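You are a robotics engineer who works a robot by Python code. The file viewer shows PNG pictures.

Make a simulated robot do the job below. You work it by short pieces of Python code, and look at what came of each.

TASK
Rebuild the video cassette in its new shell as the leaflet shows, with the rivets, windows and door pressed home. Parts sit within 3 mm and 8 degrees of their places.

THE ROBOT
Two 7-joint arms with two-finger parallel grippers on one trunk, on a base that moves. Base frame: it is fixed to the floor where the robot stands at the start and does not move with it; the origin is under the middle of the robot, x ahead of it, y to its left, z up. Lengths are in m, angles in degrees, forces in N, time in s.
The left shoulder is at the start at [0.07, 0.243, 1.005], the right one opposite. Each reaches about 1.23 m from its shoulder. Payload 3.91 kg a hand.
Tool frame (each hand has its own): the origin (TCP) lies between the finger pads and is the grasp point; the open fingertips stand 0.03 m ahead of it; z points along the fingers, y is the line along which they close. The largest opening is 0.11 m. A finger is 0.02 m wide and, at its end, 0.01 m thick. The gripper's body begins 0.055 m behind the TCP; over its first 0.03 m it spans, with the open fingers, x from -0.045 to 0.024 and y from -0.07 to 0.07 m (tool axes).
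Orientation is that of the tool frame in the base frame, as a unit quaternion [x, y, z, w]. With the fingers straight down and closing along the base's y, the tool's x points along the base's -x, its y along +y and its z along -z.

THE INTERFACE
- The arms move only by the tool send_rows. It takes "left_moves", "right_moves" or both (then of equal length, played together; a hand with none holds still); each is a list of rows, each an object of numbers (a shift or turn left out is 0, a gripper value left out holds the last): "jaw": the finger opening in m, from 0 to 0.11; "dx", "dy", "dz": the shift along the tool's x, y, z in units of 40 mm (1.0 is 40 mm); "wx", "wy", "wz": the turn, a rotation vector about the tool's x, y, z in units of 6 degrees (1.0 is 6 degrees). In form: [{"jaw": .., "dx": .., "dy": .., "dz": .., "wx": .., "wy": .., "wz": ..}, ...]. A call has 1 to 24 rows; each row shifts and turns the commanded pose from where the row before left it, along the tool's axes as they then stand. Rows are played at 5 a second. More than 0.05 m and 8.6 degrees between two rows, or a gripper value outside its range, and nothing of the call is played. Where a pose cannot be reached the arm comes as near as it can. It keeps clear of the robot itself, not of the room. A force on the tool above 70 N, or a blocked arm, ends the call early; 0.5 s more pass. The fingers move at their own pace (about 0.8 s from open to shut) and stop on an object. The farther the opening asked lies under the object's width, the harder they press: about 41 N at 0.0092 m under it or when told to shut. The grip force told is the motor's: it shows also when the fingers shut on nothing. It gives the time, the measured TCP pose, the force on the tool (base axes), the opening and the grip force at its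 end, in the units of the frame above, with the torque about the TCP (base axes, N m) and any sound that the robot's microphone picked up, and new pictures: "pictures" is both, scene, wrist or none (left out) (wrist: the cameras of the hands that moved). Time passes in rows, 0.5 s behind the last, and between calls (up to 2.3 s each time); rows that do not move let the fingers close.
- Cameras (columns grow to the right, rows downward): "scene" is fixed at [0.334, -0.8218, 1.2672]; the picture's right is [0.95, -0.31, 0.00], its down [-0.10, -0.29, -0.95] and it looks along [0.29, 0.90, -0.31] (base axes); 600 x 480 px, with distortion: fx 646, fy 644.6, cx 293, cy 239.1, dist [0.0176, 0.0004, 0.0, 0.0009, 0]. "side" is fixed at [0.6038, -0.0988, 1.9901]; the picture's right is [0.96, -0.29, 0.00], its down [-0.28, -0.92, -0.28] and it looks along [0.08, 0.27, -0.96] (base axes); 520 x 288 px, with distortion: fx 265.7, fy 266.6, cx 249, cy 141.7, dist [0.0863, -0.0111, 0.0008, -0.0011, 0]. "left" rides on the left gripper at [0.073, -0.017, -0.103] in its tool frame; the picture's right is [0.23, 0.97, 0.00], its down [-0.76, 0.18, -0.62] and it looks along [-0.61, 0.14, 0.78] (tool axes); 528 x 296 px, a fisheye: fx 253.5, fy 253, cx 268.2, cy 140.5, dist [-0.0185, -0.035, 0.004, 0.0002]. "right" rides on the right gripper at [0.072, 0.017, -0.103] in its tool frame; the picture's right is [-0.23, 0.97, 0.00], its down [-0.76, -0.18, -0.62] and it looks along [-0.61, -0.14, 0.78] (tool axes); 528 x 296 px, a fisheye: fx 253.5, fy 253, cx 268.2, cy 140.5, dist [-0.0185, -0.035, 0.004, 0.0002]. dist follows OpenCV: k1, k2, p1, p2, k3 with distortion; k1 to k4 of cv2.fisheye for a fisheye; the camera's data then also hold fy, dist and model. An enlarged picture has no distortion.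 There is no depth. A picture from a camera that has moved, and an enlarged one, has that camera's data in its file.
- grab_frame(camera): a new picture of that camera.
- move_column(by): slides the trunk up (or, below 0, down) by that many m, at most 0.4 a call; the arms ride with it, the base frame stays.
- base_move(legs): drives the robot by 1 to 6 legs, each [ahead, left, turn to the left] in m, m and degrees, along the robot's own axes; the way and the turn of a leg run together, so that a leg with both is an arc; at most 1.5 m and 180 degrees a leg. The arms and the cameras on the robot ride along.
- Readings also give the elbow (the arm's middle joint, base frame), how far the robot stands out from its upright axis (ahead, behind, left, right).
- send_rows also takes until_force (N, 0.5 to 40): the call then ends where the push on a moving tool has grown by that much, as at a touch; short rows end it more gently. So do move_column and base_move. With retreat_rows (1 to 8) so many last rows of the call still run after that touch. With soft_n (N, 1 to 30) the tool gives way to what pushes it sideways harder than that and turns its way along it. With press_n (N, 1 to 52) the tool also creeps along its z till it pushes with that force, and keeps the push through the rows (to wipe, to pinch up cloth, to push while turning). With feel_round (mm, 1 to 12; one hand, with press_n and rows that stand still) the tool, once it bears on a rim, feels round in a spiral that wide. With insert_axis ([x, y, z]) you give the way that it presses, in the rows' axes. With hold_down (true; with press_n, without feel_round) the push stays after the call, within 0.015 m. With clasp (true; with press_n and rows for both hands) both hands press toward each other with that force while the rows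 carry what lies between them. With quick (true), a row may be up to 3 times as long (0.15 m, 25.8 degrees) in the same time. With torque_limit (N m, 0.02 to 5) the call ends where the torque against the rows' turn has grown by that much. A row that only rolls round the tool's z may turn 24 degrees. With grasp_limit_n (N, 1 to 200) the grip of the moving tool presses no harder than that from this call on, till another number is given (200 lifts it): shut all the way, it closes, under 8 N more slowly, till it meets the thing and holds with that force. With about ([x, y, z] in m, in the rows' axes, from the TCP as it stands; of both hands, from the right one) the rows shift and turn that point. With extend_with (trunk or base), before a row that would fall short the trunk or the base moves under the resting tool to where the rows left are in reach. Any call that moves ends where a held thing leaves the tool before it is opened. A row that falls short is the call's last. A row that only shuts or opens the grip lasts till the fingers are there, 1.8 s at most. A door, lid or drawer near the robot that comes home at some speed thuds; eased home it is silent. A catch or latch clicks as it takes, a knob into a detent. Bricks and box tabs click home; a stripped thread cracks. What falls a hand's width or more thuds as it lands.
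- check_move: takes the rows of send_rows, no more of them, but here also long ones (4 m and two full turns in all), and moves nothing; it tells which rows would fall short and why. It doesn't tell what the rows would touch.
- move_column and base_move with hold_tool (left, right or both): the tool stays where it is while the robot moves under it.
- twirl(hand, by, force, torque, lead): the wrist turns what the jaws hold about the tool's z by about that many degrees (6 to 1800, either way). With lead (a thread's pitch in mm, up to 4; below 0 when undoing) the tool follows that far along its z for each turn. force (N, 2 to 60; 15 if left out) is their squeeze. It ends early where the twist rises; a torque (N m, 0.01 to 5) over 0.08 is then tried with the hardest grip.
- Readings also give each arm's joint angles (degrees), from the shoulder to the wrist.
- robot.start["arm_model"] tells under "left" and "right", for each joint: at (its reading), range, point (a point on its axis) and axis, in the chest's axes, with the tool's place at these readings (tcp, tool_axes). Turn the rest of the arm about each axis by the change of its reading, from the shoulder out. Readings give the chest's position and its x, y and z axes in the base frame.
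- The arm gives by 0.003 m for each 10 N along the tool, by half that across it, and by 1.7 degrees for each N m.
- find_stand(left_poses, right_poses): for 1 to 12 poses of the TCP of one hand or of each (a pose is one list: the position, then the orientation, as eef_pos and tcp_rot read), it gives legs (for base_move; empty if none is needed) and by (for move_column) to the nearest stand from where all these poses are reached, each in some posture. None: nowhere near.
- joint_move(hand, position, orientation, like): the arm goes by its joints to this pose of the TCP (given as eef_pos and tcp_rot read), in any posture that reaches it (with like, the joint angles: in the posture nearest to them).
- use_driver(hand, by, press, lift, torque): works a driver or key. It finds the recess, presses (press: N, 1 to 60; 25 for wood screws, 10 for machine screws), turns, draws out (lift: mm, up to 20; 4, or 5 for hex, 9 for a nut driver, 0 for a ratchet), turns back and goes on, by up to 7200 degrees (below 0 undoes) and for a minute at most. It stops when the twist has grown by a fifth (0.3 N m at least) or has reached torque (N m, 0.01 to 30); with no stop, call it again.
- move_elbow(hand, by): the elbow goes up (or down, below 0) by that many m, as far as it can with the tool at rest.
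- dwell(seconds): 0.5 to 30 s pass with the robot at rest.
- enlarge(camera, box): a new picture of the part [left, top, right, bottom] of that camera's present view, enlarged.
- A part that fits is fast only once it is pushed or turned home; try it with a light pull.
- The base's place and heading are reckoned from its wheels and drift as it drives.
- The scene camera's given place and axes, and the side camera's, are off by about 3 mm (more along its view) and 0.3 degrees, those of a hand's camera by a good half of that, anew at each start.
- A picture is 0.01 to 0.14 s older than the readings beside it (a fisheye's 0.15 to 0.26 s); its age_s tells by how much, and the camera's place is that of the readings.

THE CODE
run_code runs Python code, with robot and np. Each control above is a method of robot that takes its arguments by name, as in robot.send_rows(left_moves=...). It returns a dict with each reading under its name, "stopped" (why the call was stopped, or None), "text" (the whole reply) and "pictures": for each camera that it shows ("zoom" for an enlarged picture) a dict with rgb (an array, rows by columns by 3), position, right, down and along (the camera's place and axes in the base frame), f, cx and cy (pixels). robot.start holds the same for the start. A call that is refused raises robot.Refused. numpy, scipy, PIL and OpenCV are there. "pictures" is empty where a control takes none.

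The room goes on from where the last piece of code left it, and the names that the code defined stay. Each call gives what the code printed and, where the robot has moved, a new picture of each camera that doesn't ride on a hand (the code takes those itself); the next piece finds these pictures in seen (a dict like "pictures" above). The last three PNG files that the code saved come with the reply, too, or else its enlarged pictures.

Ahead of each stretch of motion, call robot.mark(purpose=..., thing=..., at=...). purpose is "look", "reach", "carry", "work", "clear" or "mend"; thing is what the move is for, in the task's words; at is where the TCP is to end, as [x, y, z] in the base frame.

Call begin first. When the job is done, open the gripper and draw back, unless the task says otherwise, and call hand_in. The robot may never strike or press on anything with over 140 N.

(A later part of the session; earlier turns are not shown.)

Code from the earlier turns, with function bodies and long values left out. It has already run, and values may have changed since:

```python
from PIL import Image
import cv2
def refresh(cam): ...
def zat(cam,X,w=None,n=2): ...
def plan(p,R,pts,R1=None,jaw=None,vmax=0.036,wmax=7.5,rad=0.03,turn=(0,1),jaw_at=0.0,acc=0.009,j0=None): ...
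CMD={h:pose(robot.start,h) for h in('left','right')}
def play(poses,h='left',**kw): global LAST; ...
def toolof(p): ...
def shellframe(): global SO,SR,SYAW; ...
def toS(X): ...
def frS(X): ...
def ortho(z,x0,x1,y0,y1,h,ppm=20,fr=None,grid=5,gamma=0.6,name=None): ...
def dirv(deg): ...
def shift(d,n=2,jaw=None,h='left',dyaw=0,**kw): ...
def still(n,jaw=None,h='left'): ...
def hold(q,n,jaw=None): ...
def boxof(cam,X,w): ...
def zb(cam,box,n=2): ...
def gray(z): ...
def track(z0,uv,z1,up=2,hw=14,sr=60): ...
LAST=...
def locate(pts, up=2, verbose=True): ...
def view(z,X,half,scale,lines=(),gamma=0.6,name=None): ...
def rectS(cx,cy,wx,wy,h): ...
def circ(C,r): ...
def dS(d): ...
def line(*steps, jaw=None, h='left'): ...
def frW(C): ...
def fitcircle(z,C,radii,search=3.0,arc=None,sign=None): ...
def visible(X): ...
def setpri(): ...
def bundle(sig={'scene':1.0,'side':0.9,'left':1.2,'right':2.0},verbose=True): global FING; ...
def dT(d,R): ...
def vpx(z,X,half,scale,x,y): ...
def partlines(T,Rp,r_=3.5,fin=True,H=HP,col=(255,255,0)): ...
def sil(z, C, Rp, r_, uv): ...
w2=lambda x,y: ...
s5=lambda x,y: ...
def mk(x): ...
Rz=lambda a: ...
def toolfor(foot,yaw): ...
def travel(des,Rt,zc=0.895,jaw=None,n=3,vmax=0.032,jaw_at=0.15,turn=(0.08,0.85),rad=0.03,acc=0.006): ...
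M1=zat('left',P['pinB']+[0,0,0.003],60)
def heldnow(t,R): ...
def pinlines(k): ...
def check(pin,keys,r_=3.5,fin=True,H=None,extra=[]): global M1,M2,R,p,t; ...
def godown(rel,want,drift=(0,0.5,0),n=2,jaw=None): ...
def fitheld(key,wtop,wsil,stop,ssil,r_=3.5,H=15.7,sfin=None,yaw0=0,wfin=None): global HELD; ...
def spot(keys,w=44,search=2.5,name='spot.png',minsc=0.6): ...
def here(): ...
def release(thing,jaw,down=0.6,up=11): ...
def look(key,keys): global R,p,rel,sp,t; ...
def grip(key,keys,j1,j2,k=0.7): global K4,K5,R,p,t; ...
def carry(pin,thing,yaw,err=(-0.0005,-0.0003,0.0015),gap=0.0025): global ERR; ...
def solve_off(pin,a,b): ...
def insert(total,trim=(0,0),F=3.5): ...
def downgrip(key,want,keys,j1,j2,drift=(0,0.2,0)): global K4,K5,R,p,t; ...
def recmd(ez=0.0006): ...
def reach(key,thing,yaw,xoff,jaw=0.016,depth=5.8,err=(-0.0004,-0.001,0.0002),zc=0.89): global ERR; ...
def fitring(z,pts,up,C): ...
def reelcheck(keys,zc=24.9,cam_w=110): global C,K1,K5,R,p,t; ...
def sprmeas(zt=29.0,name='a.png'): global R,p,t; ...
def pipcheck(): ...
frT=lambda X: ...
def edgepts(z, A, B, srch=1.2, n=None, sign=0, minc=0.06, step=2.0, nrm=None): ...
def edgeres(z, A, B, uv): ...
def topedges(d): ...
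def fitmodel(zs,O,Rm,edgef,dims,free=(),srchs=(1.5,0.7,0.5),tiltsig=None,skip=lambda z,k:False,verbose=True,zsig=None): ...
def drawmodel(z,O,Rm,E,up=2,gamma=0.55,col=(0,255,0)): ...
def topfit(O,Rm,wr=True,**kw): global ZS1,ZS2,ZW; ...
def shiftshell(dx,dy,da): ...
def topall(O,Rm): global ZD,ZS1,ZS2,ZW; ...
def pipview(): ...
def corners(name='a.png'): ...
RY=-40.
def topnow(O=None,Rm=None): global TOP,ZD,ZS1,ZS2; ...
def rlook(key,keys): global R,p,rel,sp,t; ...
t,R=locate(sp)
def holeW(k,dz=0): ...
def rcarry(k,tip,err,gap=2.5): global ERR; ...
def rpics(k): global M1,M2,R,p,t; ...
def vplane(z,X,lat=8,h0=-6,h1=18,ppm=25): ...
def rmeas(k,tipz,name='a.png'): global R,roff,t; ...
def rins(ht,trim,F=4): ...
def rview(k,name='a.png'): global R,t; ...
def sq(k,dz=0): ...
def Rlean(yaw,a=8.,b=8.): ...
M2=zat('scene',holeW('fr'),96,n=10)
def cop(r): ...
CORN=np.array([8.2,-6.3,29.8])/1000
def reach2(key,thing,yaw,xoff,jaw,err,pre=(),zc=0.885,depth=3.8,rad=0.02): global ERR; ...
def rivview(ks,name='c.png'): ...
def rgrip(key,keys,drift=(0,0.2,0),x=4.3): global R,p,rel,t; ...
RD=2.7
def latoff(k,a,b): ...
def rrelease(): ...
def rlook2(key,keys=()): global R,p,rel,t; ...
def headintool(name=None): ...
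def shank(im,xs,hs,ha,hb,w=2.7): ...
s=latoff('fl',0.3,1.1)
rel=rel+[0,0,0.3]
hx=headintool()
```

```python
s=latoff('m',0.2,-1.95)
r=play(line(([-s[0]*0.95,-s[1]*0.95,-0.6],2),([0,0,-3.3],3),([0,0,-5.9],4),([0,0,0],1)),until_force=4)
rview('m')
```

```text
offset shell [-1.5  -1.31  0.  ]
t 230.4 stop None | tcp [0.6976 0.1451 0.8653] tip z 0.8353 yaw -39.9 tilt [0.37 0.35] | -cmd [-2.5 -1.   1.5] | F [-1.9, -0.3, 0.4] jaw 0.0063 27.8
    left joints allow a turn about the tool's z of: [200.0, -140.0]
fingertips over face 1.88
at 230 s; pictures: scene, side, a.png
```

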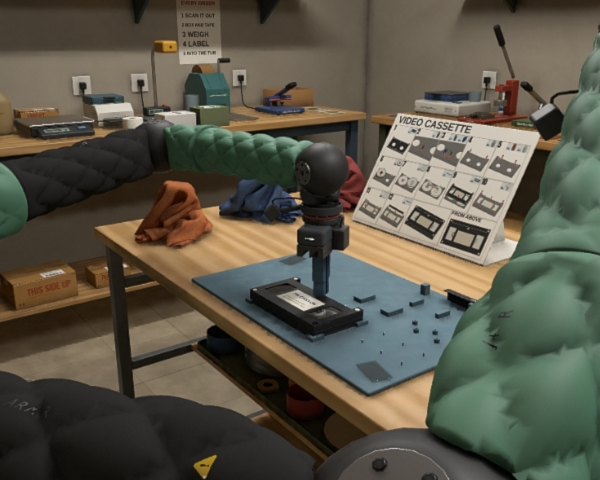

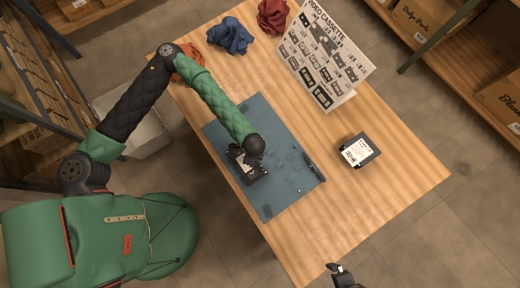

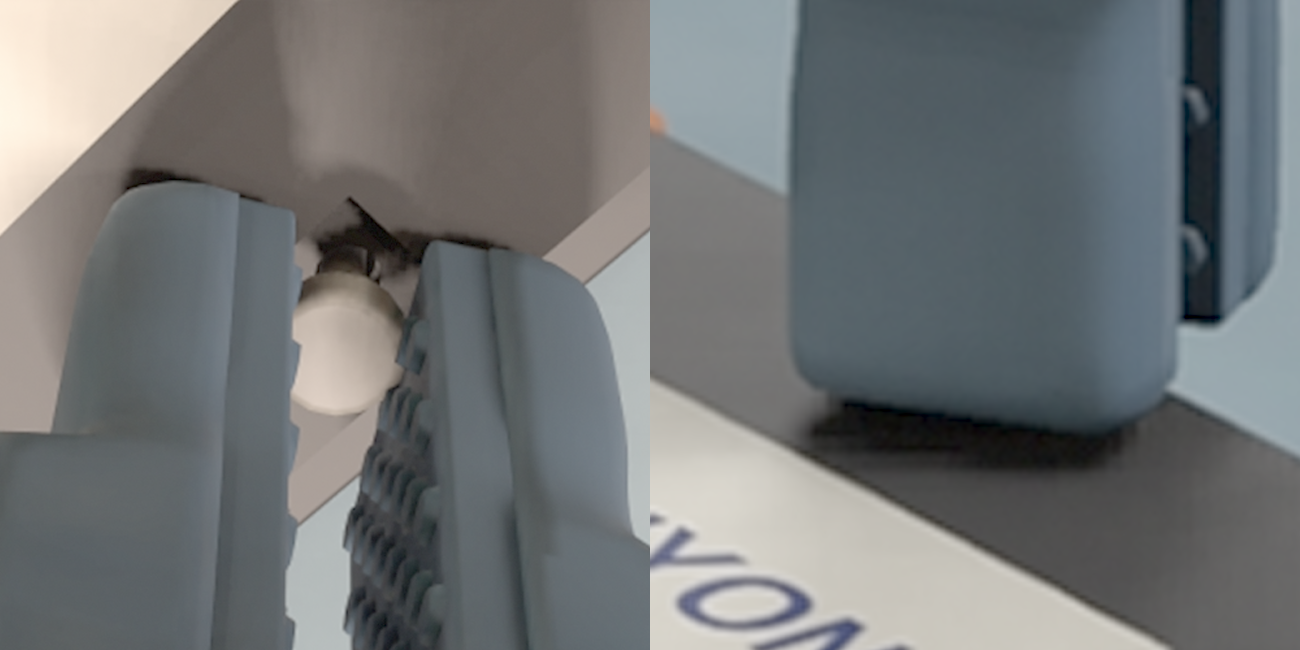

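```python
robot.mark(purpose='clear',thing='rivet',at=list(CMD['left'][0]+[0,0,0.01]))
r=play(line(([-0.4,-0.3,-1.0],1),([0,0,0],2,0.015),([0,0,5],1)))
r=reach2('riv5','rivet',RY,4.3,0.015,(-0.0005,-0.0012,0.0013))
rlook2('riv5',[])
refresh('scene');refresh('side'); topnow(); rivview(['fr','nl','fl','m'])
```

```text
t 231.7 stop None | tcp [0.6996 0.1452 0.8688] tip z 0.8388 yaw -39.9 tilt [0.3 0.5] | -cmd [-0.1 -1.2  1. ] | F [-0.7, -0.5, 0.6] jaw 0.0151 0.2
    left joints allow a turn about the tool's z of: [200.0, -140.0]
t 235.3 stop None | tcp [ 0.8521 -0.0519  0.857 ] tip z 0.8270 yaw -39.9 tilt [0.26 0.39] | -cmd [-1.1 -2.2  1.4] | F [-0.2, 0.0, -0.1] jaw 0.0151 0.1
    left joints allow a turn about the tool's z of: [190.0, -150.0]
riv5 area 54.5 [-0.43  0.51]
located: shift [-1.2  0.5 -0.4] [0.   0.1  0.11] px [ 0.2 -0.1] tool S [236.75 121.49  46.  ] yaw -39.99 -cmd [-0.7 -1.5  1.3] -read [ 0.4  0.7 -0.1]
in tool [ 4.34  0.02 34.81]
n 1278 med px 0.11 bad [('s', 'notch', 1.1)]
top S [ 0.13  0.33 22.1 ] rot [0.01 0.01 0.26]
at 235 s; pictures: scene, side, a.png, c.png
```

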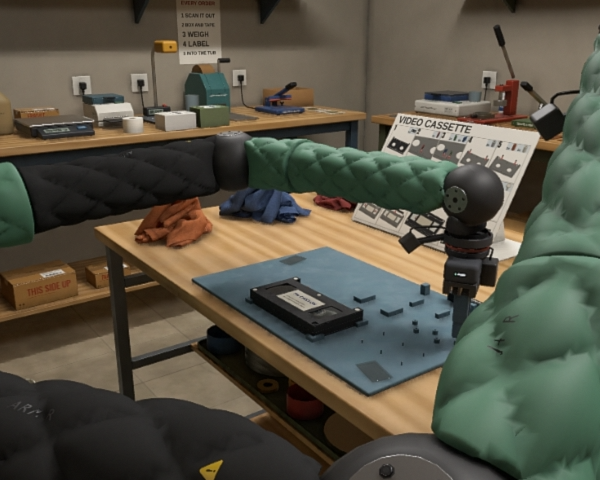

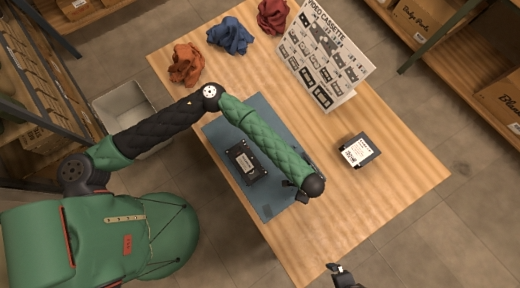

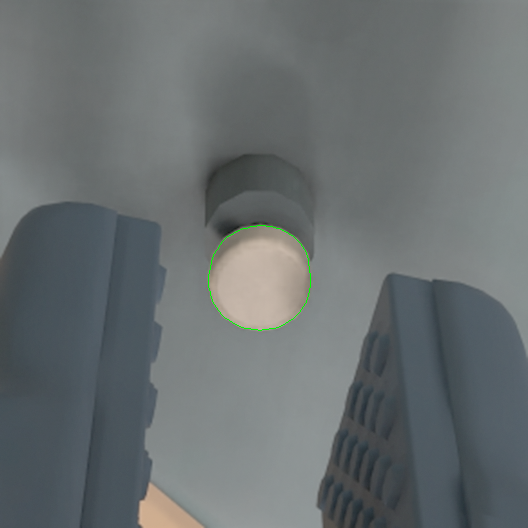

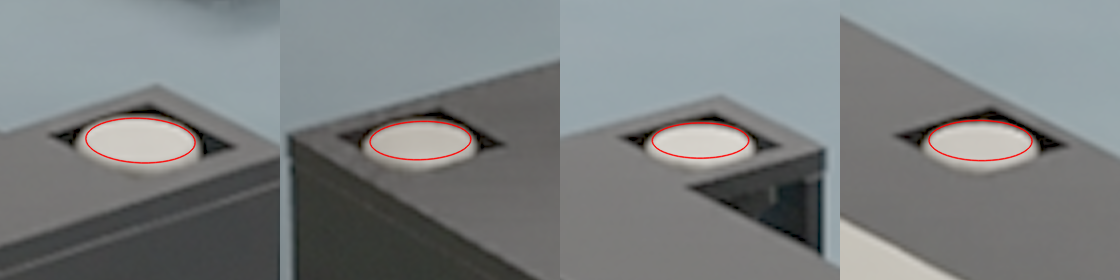

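```python
rgrip('riv5',[],drift=(0.0,0.0,0))
hx=headintool()
assert 0.006<LAST['left_grip_width']<0.0085 and abs(hx[0]-4.6)<2.5
r=rcarry('nr',(hx[0]+0.4,0,39.8),(-0.0003,-0.0018,0.0008),gap=2.5)
rpics('nr'); ht=rmeas('nr',39.8,'b.png')
```

```text
t 237.4 stop None | tcp [ 0.8525 -0.0513  0.8472] tip z 0.8172 yaw -39.9 tilt [0.4 0.1] | -cmd [-0.7 -1.6  0.4] | F [-0.1, 1.3, -0.3] jaw 0.0059 35.2
    left joints allow a turn about the tool's z of: [190.0, -150.0]
in tool [ 4.73  0.27 25.2 ]
head in tool [ 3.76 -0.74 27.6 ]
Traceback (most recent call last):
  File "code136", line 3, in <module>
    assert 0.006<LAST['left_grip_width']<0.0085 and abs(hx[0]-4.6)<2.5
           ^^^^^^^^^^^^^^^^^^^^^^^^^^^^^^^^^^^^^^^^^^^^^^^^^^^^^^^^^^^
AssertionError
at 237 s; pictures: scene, side, a.png
```

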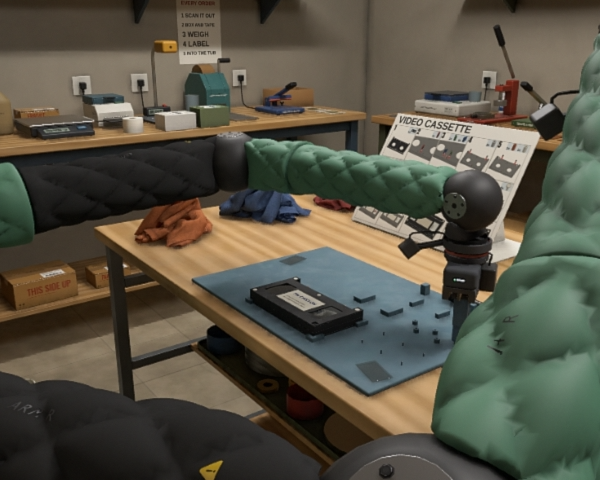

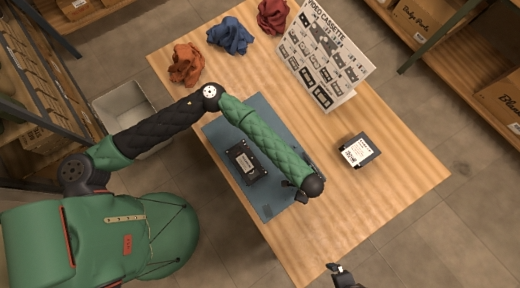

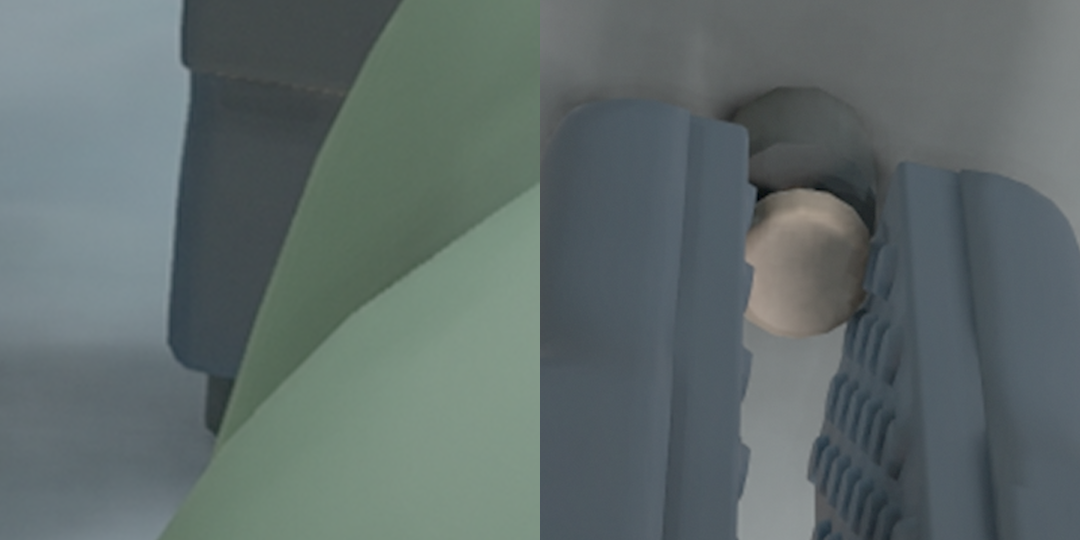

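```python
r=rcarry('nr',(4.6,0,38.7),(-0.0003,-0.0018,0.0005),gap=2.5)
rpics('nr'); ht=rmeas('nr',38.7,'b.png')
```

```text
t 240.8 stop None | tcp [0.6518 0.0402 0.8739] tip z 0.8439 yaw -39.9 tilt [0.33 0.25] | -cmd [-1.7 -0.4  0.2] | F [-0.1, 0.1, 0.1] jaw 0.0066 14.8
    left joints allow a turn about the tool's z of: [210.0, -130.0]
located: shift [-2.2 -0.7  0.3] [0.01 0.06 0.11] px [-0.1  0.1] tool S [ 89.4  -41.12  62.97] yaw -40.01 -cmd [-0.6 -0.6  0.2] -read [ 1.2 -0.2 -0. ]
hole score 0.52 lat [ 0.26 -0.36] shank - hole (shell) [-0.46 -0.1   0.  ] tip height 2.2 tip in tool [ 4.15 -0.82 38.69]
at 241 s; pictures: scene, side, b.png
```

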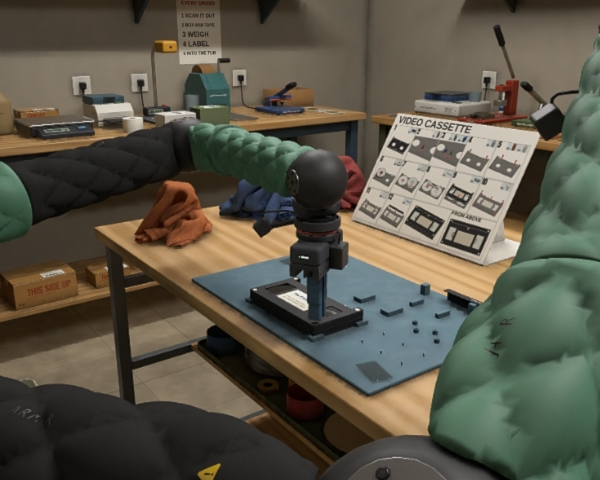

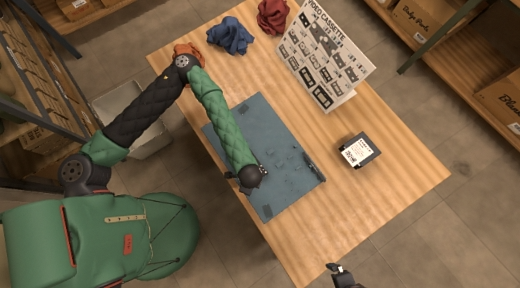

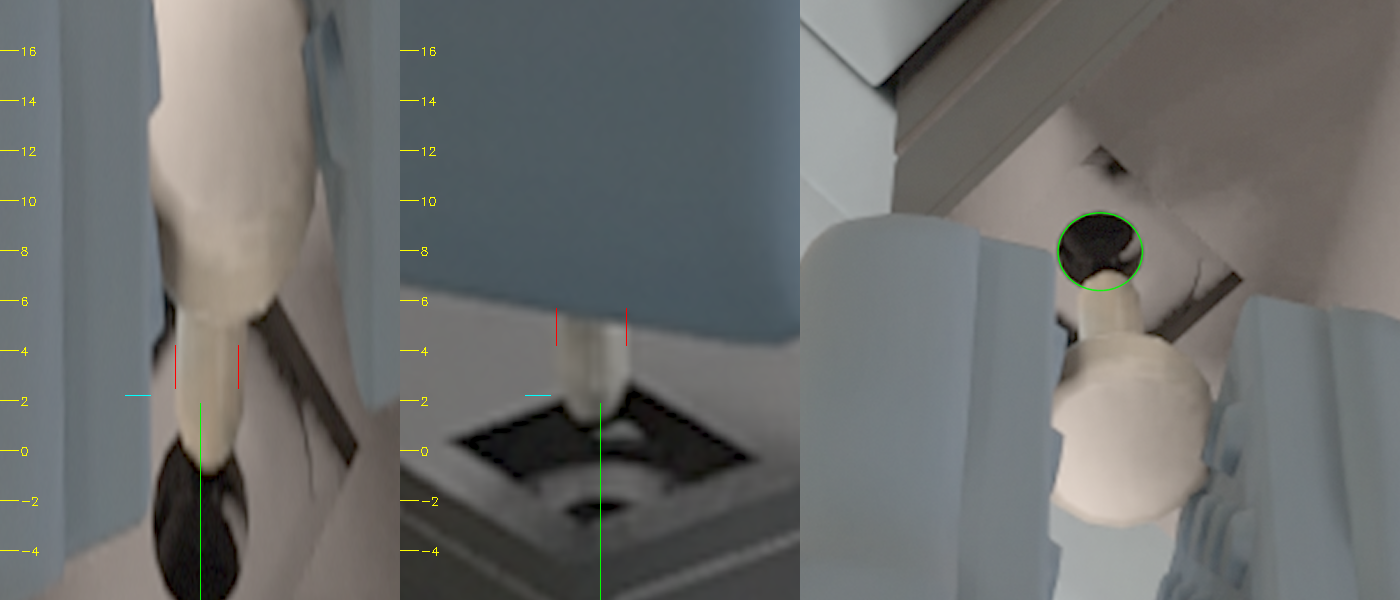

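```python
s=latoff('nr',0.45,-0.3)
r=play(line(([-s[0]*0.9,-s[1]*0.9,-1.0],1),([0,0,-3.0],3),([0,0,-6.2],4),([0,0,0],1)),until_force=4)
rview('nr')
```

```text
offset shell [-0.57  0.06  0.  ]
t 242.8 stop stopped in row 7 (left hand): the force on the tool changed by as much as was asked; the commanded pose now lies on the row's line, as far along as the tool got | tcp [0.6516 0.0393 0.8687] tip z 0.8387 yaw -39.9 tilt [0.33 0.25] | -cmd [-2.  -0.8  5.2] | F [-0.3, 0.4, 0.4] jaw 0.0066 14.5
    left joints allow a turn about the tool's z of: [210.0, -130.0]
    stopped in row 7 (left hand): the force on the tool changed by as much as was asked; the commanded pose now lies on the row's line, as far along as the tool got
fingertips over face 5.92
at 243 s; pictures: scene, side, a.png
```

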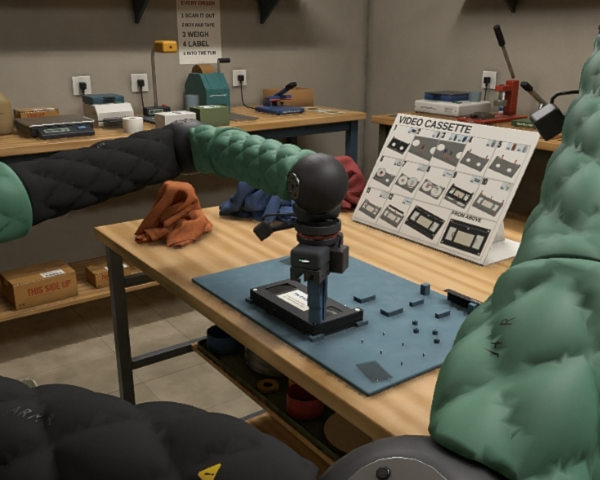

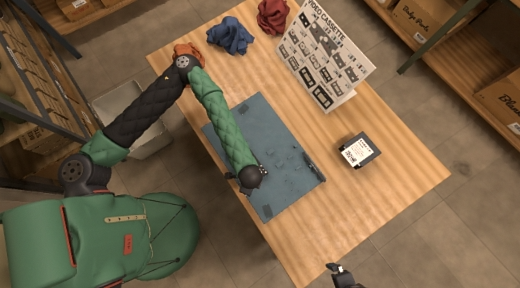

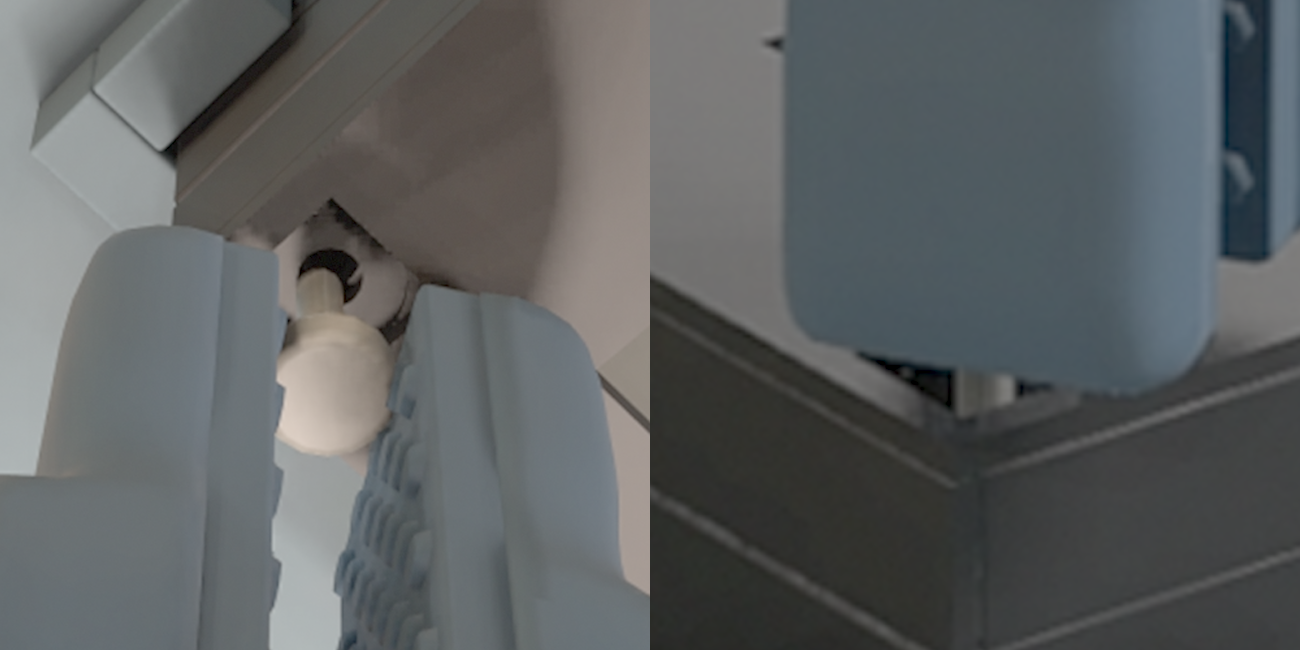

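```python
recmd(0.0008)
topnow()
ht=rmeas('nr',39.8,'b.png')
z=zat('left',holeW('nr',-2),44,n=8); view(z,holeW('nr',-2),100,4,[(circ(holeW('nr',-RD),1.9),(0,255,0))],gamma=0.4,name='a.png')
```

```text
n 742 med px 0.08 bad []
top S [ 0.38  0.26 22.13] rot [ 0.   -0.    0.22]
located: shift [-1.5 -0.4  0.4] [-0.03 -0.04  0.1 ] px [-0.1  0.3] tool S [ 90.93 -41.41  58.16] yaw -39.99 -cmd [-0.5 -1.7  1.2] -read [ 1.5 -0.8  0.4]
hole score 0.39 lat [-1.56  0.48] shank - hole (shell) [ 1.57 -0.6   0.  ] tip height -3.8 tip in tool [ 3.67 -1.5  39.79]
at 243 s; pictures: b.png, a.png
```

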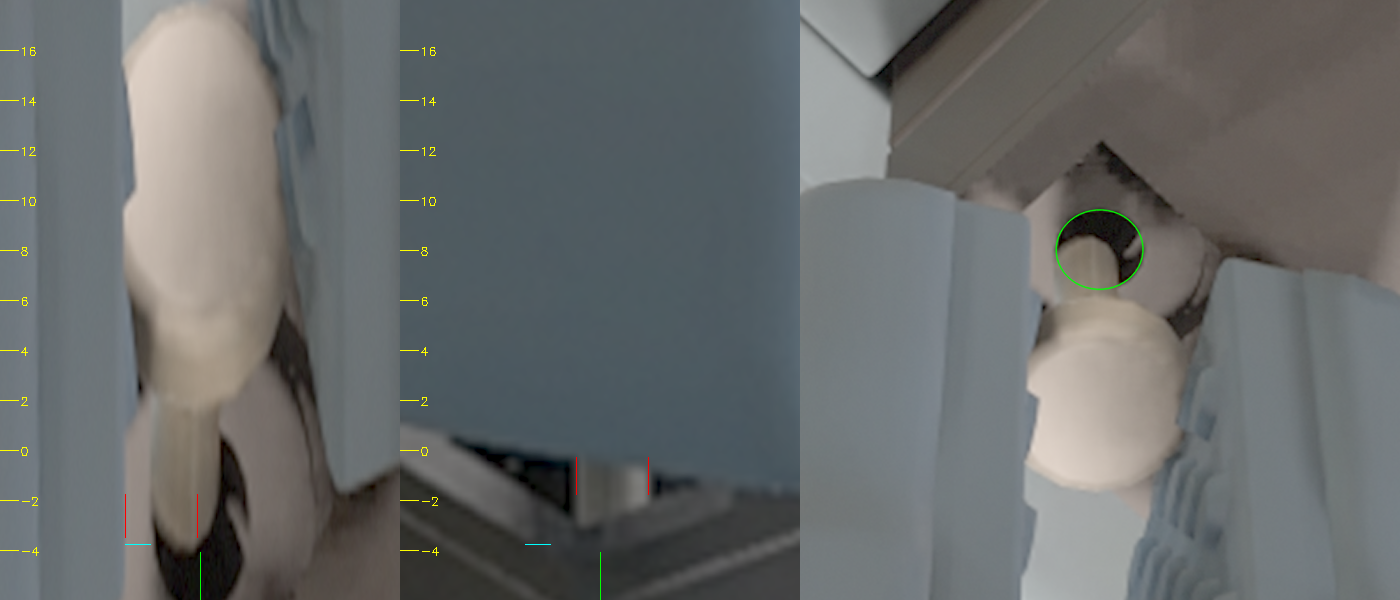

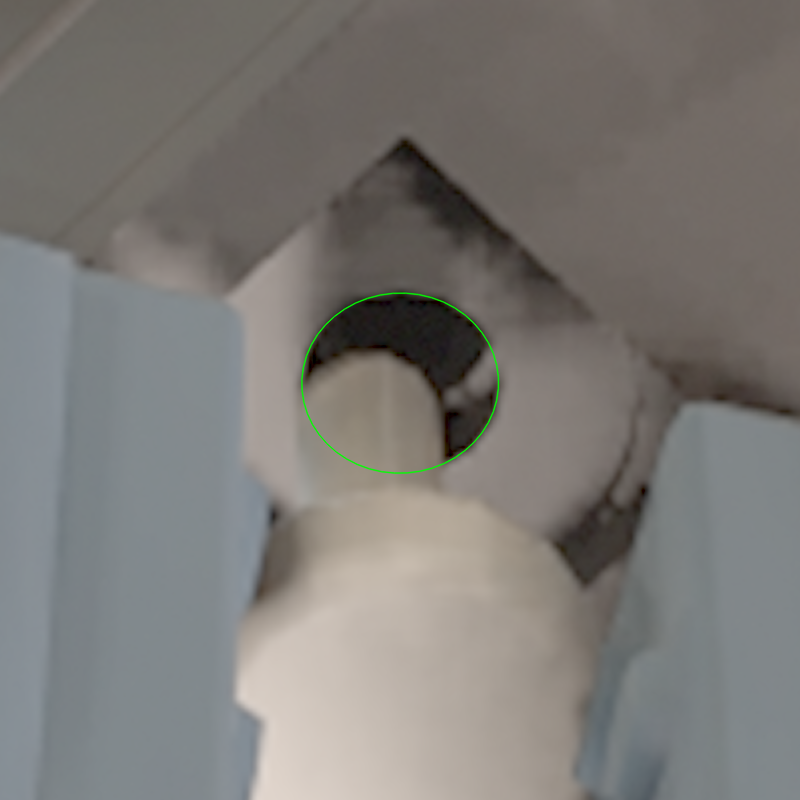

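```python
s=latoff('nr',-0.55,0.55)
r=play(line(([-s[0],-s[1],0.2],1),([0,0,0],1),([0,0,-1.6],2),([0,0,-3.8],3),([0,0,0],1)),until_force=4)
rview('nr')
```

```text
offset shell [0.82 0.07 0.  ]
t 244.6 stop None | tcp [0.6514 0.0393 0.8641] tip z 0.8341 yaw -39.9 tilt [0.33 0.25] | -cmd [-1.9 -1.6  1.4] | F [-0.1, 0.4, 0.0] jaw 0.0066 14.6
    left joints allow a turn about the tool's z of: [210.0, -130.0]
fingertips over face 1.42
at 245 s; pictures: scene, side, a.png
```

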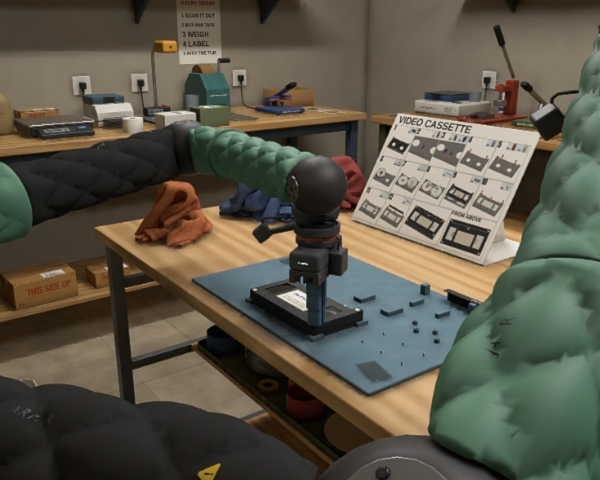

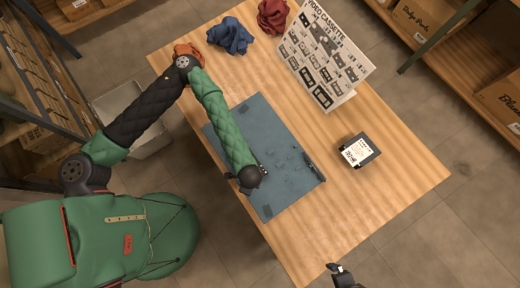

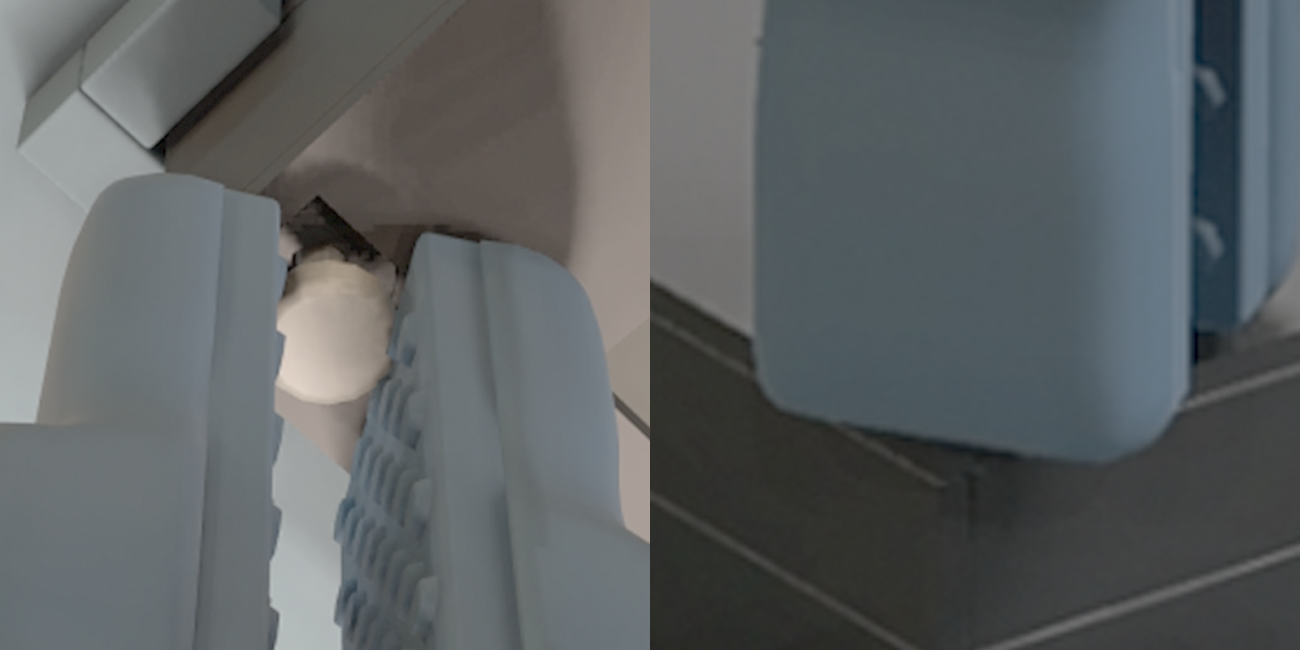

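```python
Rt=Rlean(RY)
ERR=np.array([-0.0015,-0.0018,0.0016])
des=holeW('nr',2.5)-Rt@CORN
robot.mark(purpose='work',thing='rivet',at=list(des-[0,0,0.003]))
ps=line(([0,0,0],2,0.013),([0,0,4],1))
q=plan(ps[-1][0],ps[-1][1],[(ps[-1][0]+des-ERR)/2+[0,0,0.003],des-ERR],Rt,vmax=0.01,acc=0.004,wmax=3,rad=0.005,jaw=0.0,jaw_at=0.2)
r=play(ps+q+hold(q[-1],3))
def presslook(k):
    global t,R
    rview(k); h_=R.T@(holeW(k)-t)*1000; print('head in tool',h_.round(1),'off corner',(h_-CORN*1000-R.T@[0,0,-1]*(t+R@CORN-holeW(k))[2]*1000).round(1))
    a=view(M1,holeW(k,1),220,1.45,[(sq(k),(0,255,0)),(circ(np.r_[(t+R@CORN)[:2],holeW(k)[2]],0.5),(255,0,0))],gamma=0.5); b=view(M2,holeW(k,1),64,319/64,[(sq(k),(0,255,0)),(circ(t+R@CORN,0.5),(255,0,0))],gamma=0.5)
    Image.fromarray(np.hstack([a,cv2.resize(b,a.shape[:2])])).save('a.png')
presslook('nr')
```

```text
t 247.2 stop None | tcp [0.6525 0.041  0.8671] tip z 0.8371 yaw -39.3 tilt [11.57  1.14] | -cmd [-3.  -1.4  1.9] | F [-0.3, -0.5, -0.1] jaw 0.0 2.6
    left joints allow a turn about the tool's z of: [210.0, -130.0]
fingertips over face 3.96
head in tool [ 7.9 -7.5 32.2] off corner [-0.7 -0.8 -0. ]
at 247 s; pictures: scene, side, a.png
```

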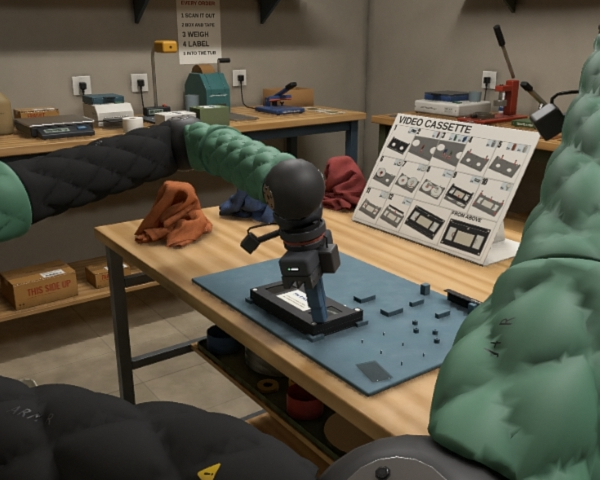

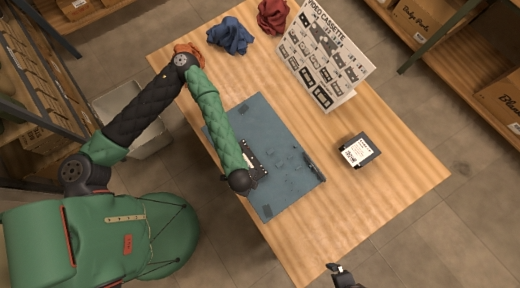

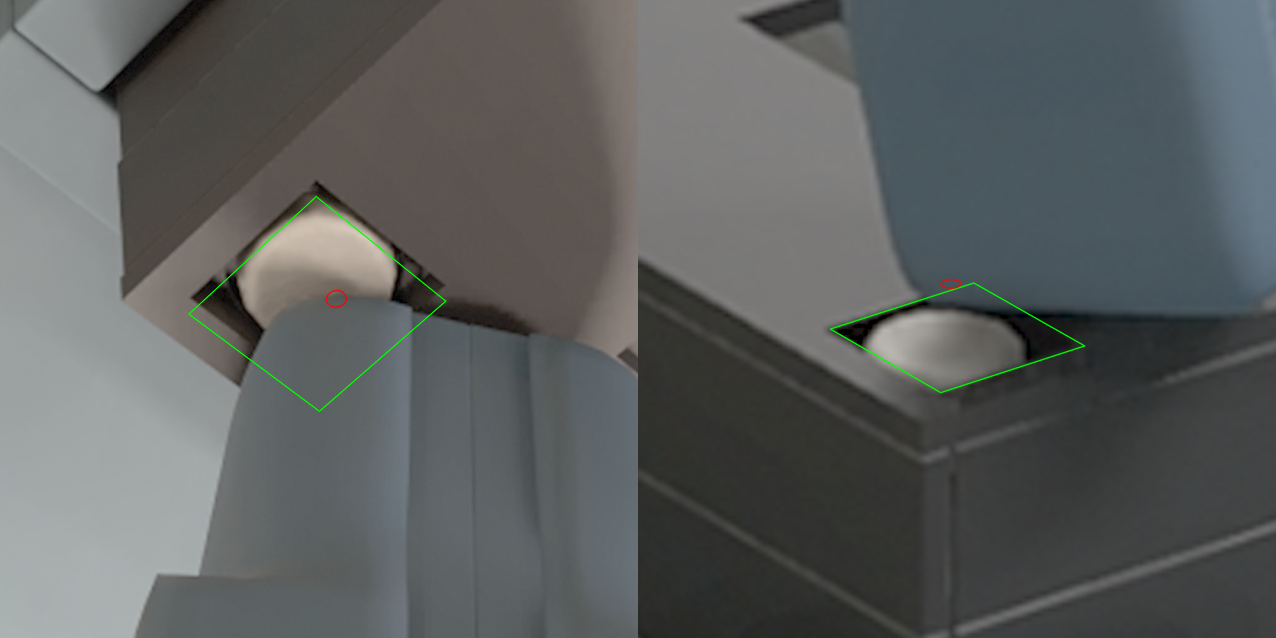

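```python
def rpress(trim=(0,0)):
    r=play(line(([trim[0],trim[1],-2.5],1),([0,0,-14],7)),until_force=28); cop(r)
    if r['stopped']: recmd(0.0135)
    return 'snap' in r['text']
def rnext(k,err):
    global ERR
    ERR=np.array(err); Rt=Rlean(RY); des=holeW(k,2.5)-Rt@CORN; e=des-ERR
    robot.mark(purpose='work',thing='rivet',at=list(des-[0,0,0.003]))
    ps=line(([0,0,9],1),([0,0,8],1)); c0=ps[-1][0]; zc=e[2]+0.012
    q=plan(c0,ps[-1][1],[[c0[0],c0[1],zc],[e[0],e[1],zc],e],Rt,vmax=0.03,acc=0.007,rad=0.01)
    r=play(ps+q+hold(q[-1],2)); presslook(k)
ok=rpress((0,-0.5)); print(ok)
if ok: rnext('m',(-0.0012,-0.0018,0.0015))
```

```text
t 249.4 stop stopped in row 8 (left hand): the force on the tool changed by as much as was asked; the commanded pose now lies on the row's line, as far along as the tool got | tcp [0.654  0.0411 0.8645] tip z 0.8345 yaw -39.3 tilt [11.57  1.14] | -cmd [-1.  -1.1 15.8] | F [0.0, -0.4, 3.2] jaw 0.0 2.8
    left joints allow a turn about the tool's z of: [210.0, -130.0]
    heard: snap
    stopped in row 8 (left hand): the force on the tool changed by as much as was asked; the commanded pose now lies on the row's line, as far along as the tool got
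centre of pressure in tool -0.6 -5.1
True
t 252.1 stop None | tcp [0.7001 0.1481 0.8786] tip z 0.8486 yaw -39.3 tilt [11.57  1.14] | -cmd [-1.3  0.1 13.3] | F [0.2, -0.2, 0.9] jaw 0.0 2.4
    left joints allow a turn about the tool's z of: [200.0, -140.0]
fingertips over face 15.72
head in tool [ 10.  -10.4  43.5] off corner [-0.2 -2.  -0.3]
at 252 s; pictures: scene, side, a.png
```

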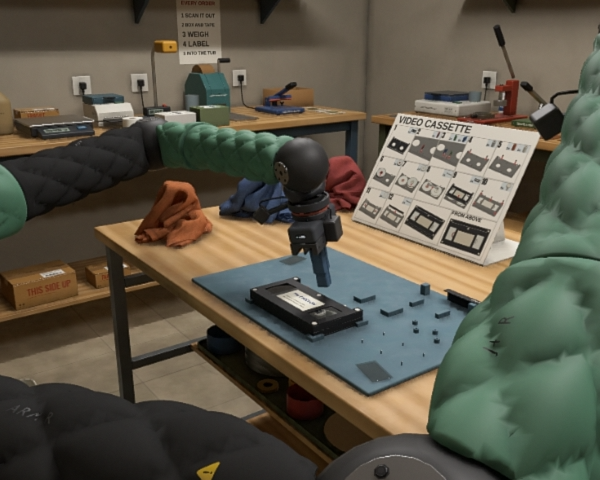

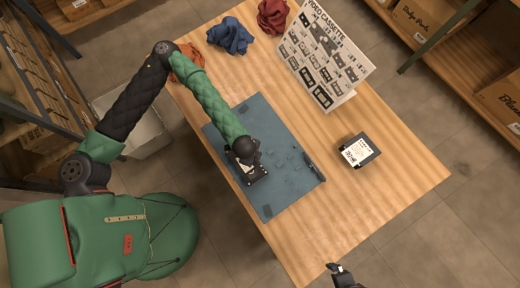

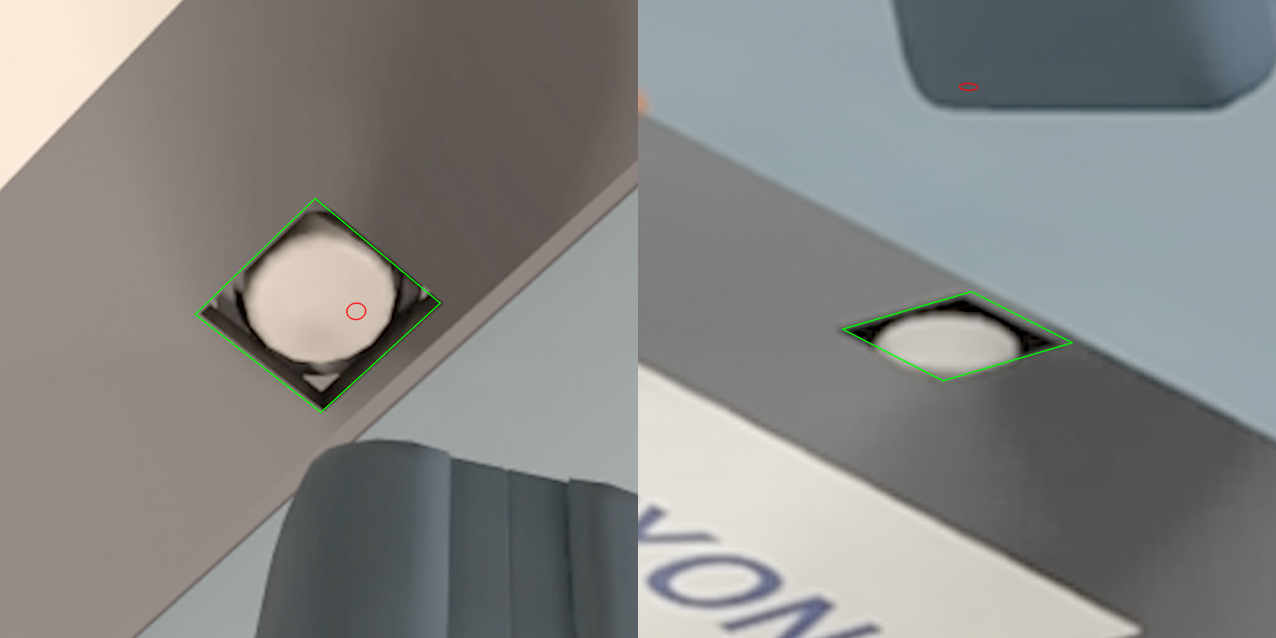

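```python
CMD['left']=(CMD['left'][0]+[0,0,0.0118],CMD['left'][1])
def rpress(trim=(0,0),gap=2.5):
    global PRESSED
    pre=[([trim[0],trim[1],-(gap-2.5)],2)] if gap>4 else []
    r=play(line(*pre,([0,0,-2.5],1) if pre else ([trim[0],trim[1],-2.5],1),([0,0,-14],7)),until_force=28); cop(r)
    if r['stopped']: recmd(0.002)
    PRESSED=not r['stopped']
    return 'snap' in r['text']
def rnext(k,err):
    global ERR
    ERR=np.array(err); Rt=Rlean(RY); des=holeW(k,2.5)-Rt@CORN; e=des-ERR
    robot.mark(purpose='work',thing='rivet',at=list(des-[0,0,0.003]))
    ps=line(([0,0,9],1),([0,0,8],1)) if PRESSED else line(([0,0,3],1)); c0=ps[-1][0]; zc=e[2]+0.012
    q=plan(c0,ps[-1][1],[[c0[0],c0[1],zc],[e[0],e[1],zc],e],Rt,vmax=0.03,acc=0.007,rad=0.01)
    r=play(ps+q+hold(q[-1],2)); presslook(k)
d=dT([0.0,-1.7,0],R)
ok=rpress(d[:2],14.0); print(ok)
if ok: rnext('nl',(-0.0012,-0.0012,0.0015))
```

```text
t 254.8 stop stopped in row 10 (left hand): the force on the tool changed by as much as was asked; the commanded pose now lies on the row's line, as far along as the tool got | tcp [0.6995 0.1459 0.864 ] tip z 0.8340 yaw -39.2 tilt [11.85  0.92] | -cmd [-0.9 -0.8 14.9] | F [0.6, -1.4, 2.8] jaw 0.0 3.1
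    left joints allow a turn about the tool's z of: [200.0, -140.0]
    heard: snap
    stopped in row 10 (left hand): the force on the tool changed by as much as was asked; the commanded pose now lies on the row's line, as far along as the tool got
centre of pressure in tool 18.6 -10.1
True
t 257.7 stop None | tcp [0.6001 0.2039 0.8644] tip z 0.8344 yaw -39.3 tilt [11.53  1.03] | -cmd [-2.2 -2.4 -0.9] | F [1.0, 0.2, 0.5] jaw 0.0 2.4
    left joints allow a turn about the tool's z of: [200.0, -130.0]
fingertips over face 1.71
head in tool [ 8.8 -5.9 30. ] off corner [ 0.6  0.4 -0. ]
at 258 s; pictures: scene, side, a.png
```

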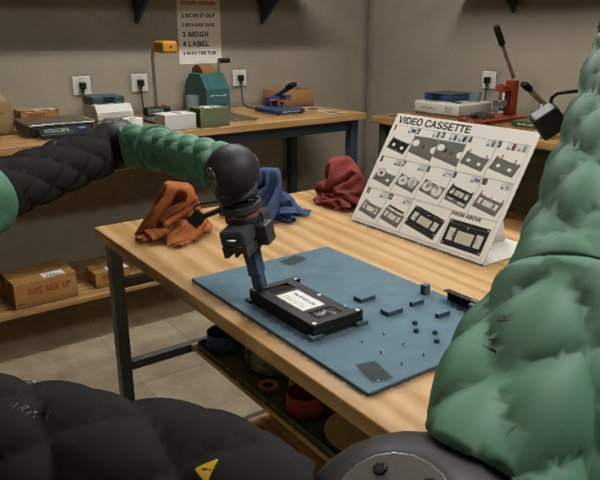

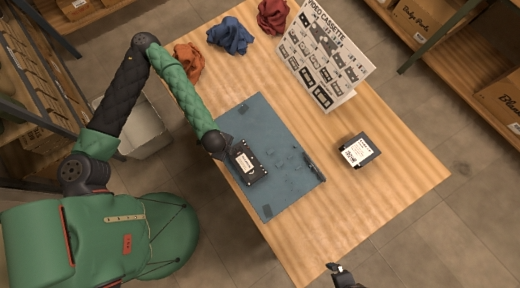

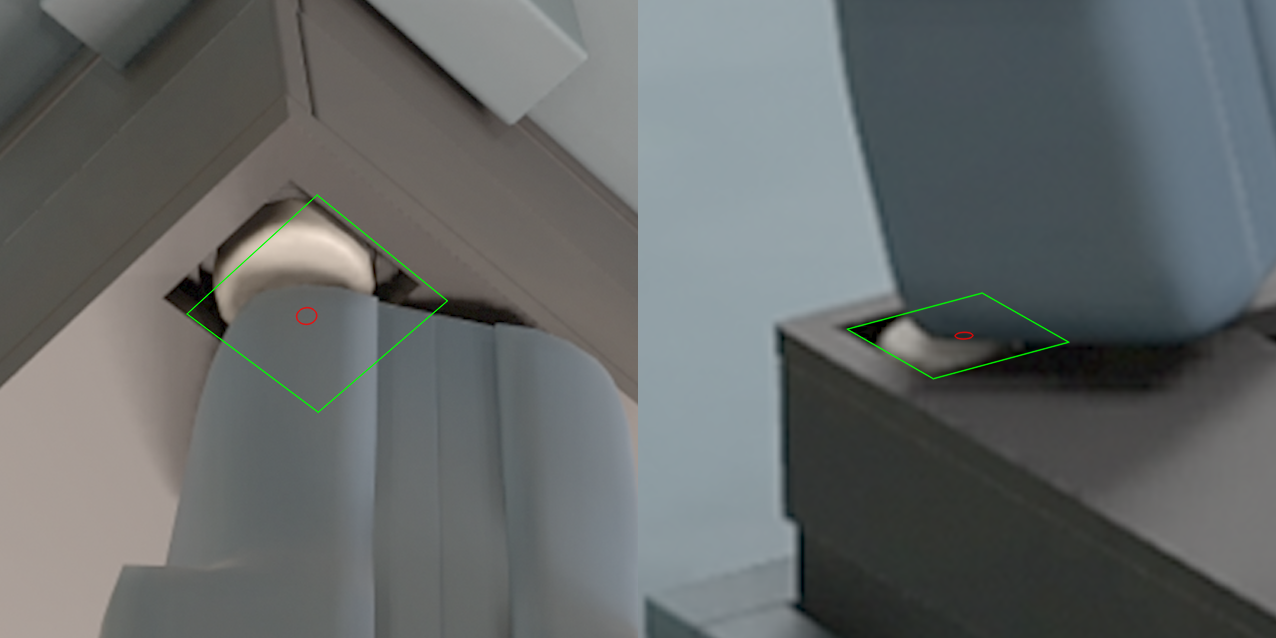

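```python
d=dT([1.4,-0.2,0],R)
r=play(line(([d[0],d[1],0.3],1),([0,0,-1.5],1),([0,0,-14],7)),until_force=28); cop(r)
if r['stopped']: recmd(0.0)
PRESSED=not r['stopped']; ok='snap' in r['text']; print(ok)
if ok: rnext('fl',(-0.0008,-0.0022,0.0003))
```

```text
t 259.9 stop stopped in row 9 (left hand): the force on the tool changed by as much as was asked; the commanded pose now lies on the row's line, as far along as the tool got | tcp [0.5998 0.2039 0.8639] tip z 0.8339 yaw -39.2 tilt [11.71  1.21] | -cmd [-1.3 -3.1 13.8] | F [1.1, -0.9, 2.7] jaw 0.0 3.1
    left joints allow a turn about the tool's z of: [200.0, -130.0]
    heard: snap
    stopped in row 9 (left hand): the force on the tool changed by as much as was asked; the commanded pose now lies on the row's line, as far along as the tool got
centre of pressure in tool 14.4 -13.4
True
t 262.2 stop None | tcp [0.6841 0.2337 0.8679] tip z 0.8379 yaw -39.4 tilt [11.61  1.24] | -cmd [-2.3 -0.8  1.4] | F [0.1, 0.0, -0.2] jaw 0.0 3.3
    left joints allow a turn about the tool's z of: [190.0, -140.0]
fingertips over face 4.59
head in tool [ 7.4 -7.1 33. ] off corner [-1.2 -0.4  0.1]
at 262 s; pictures: scene, side, a.png
```

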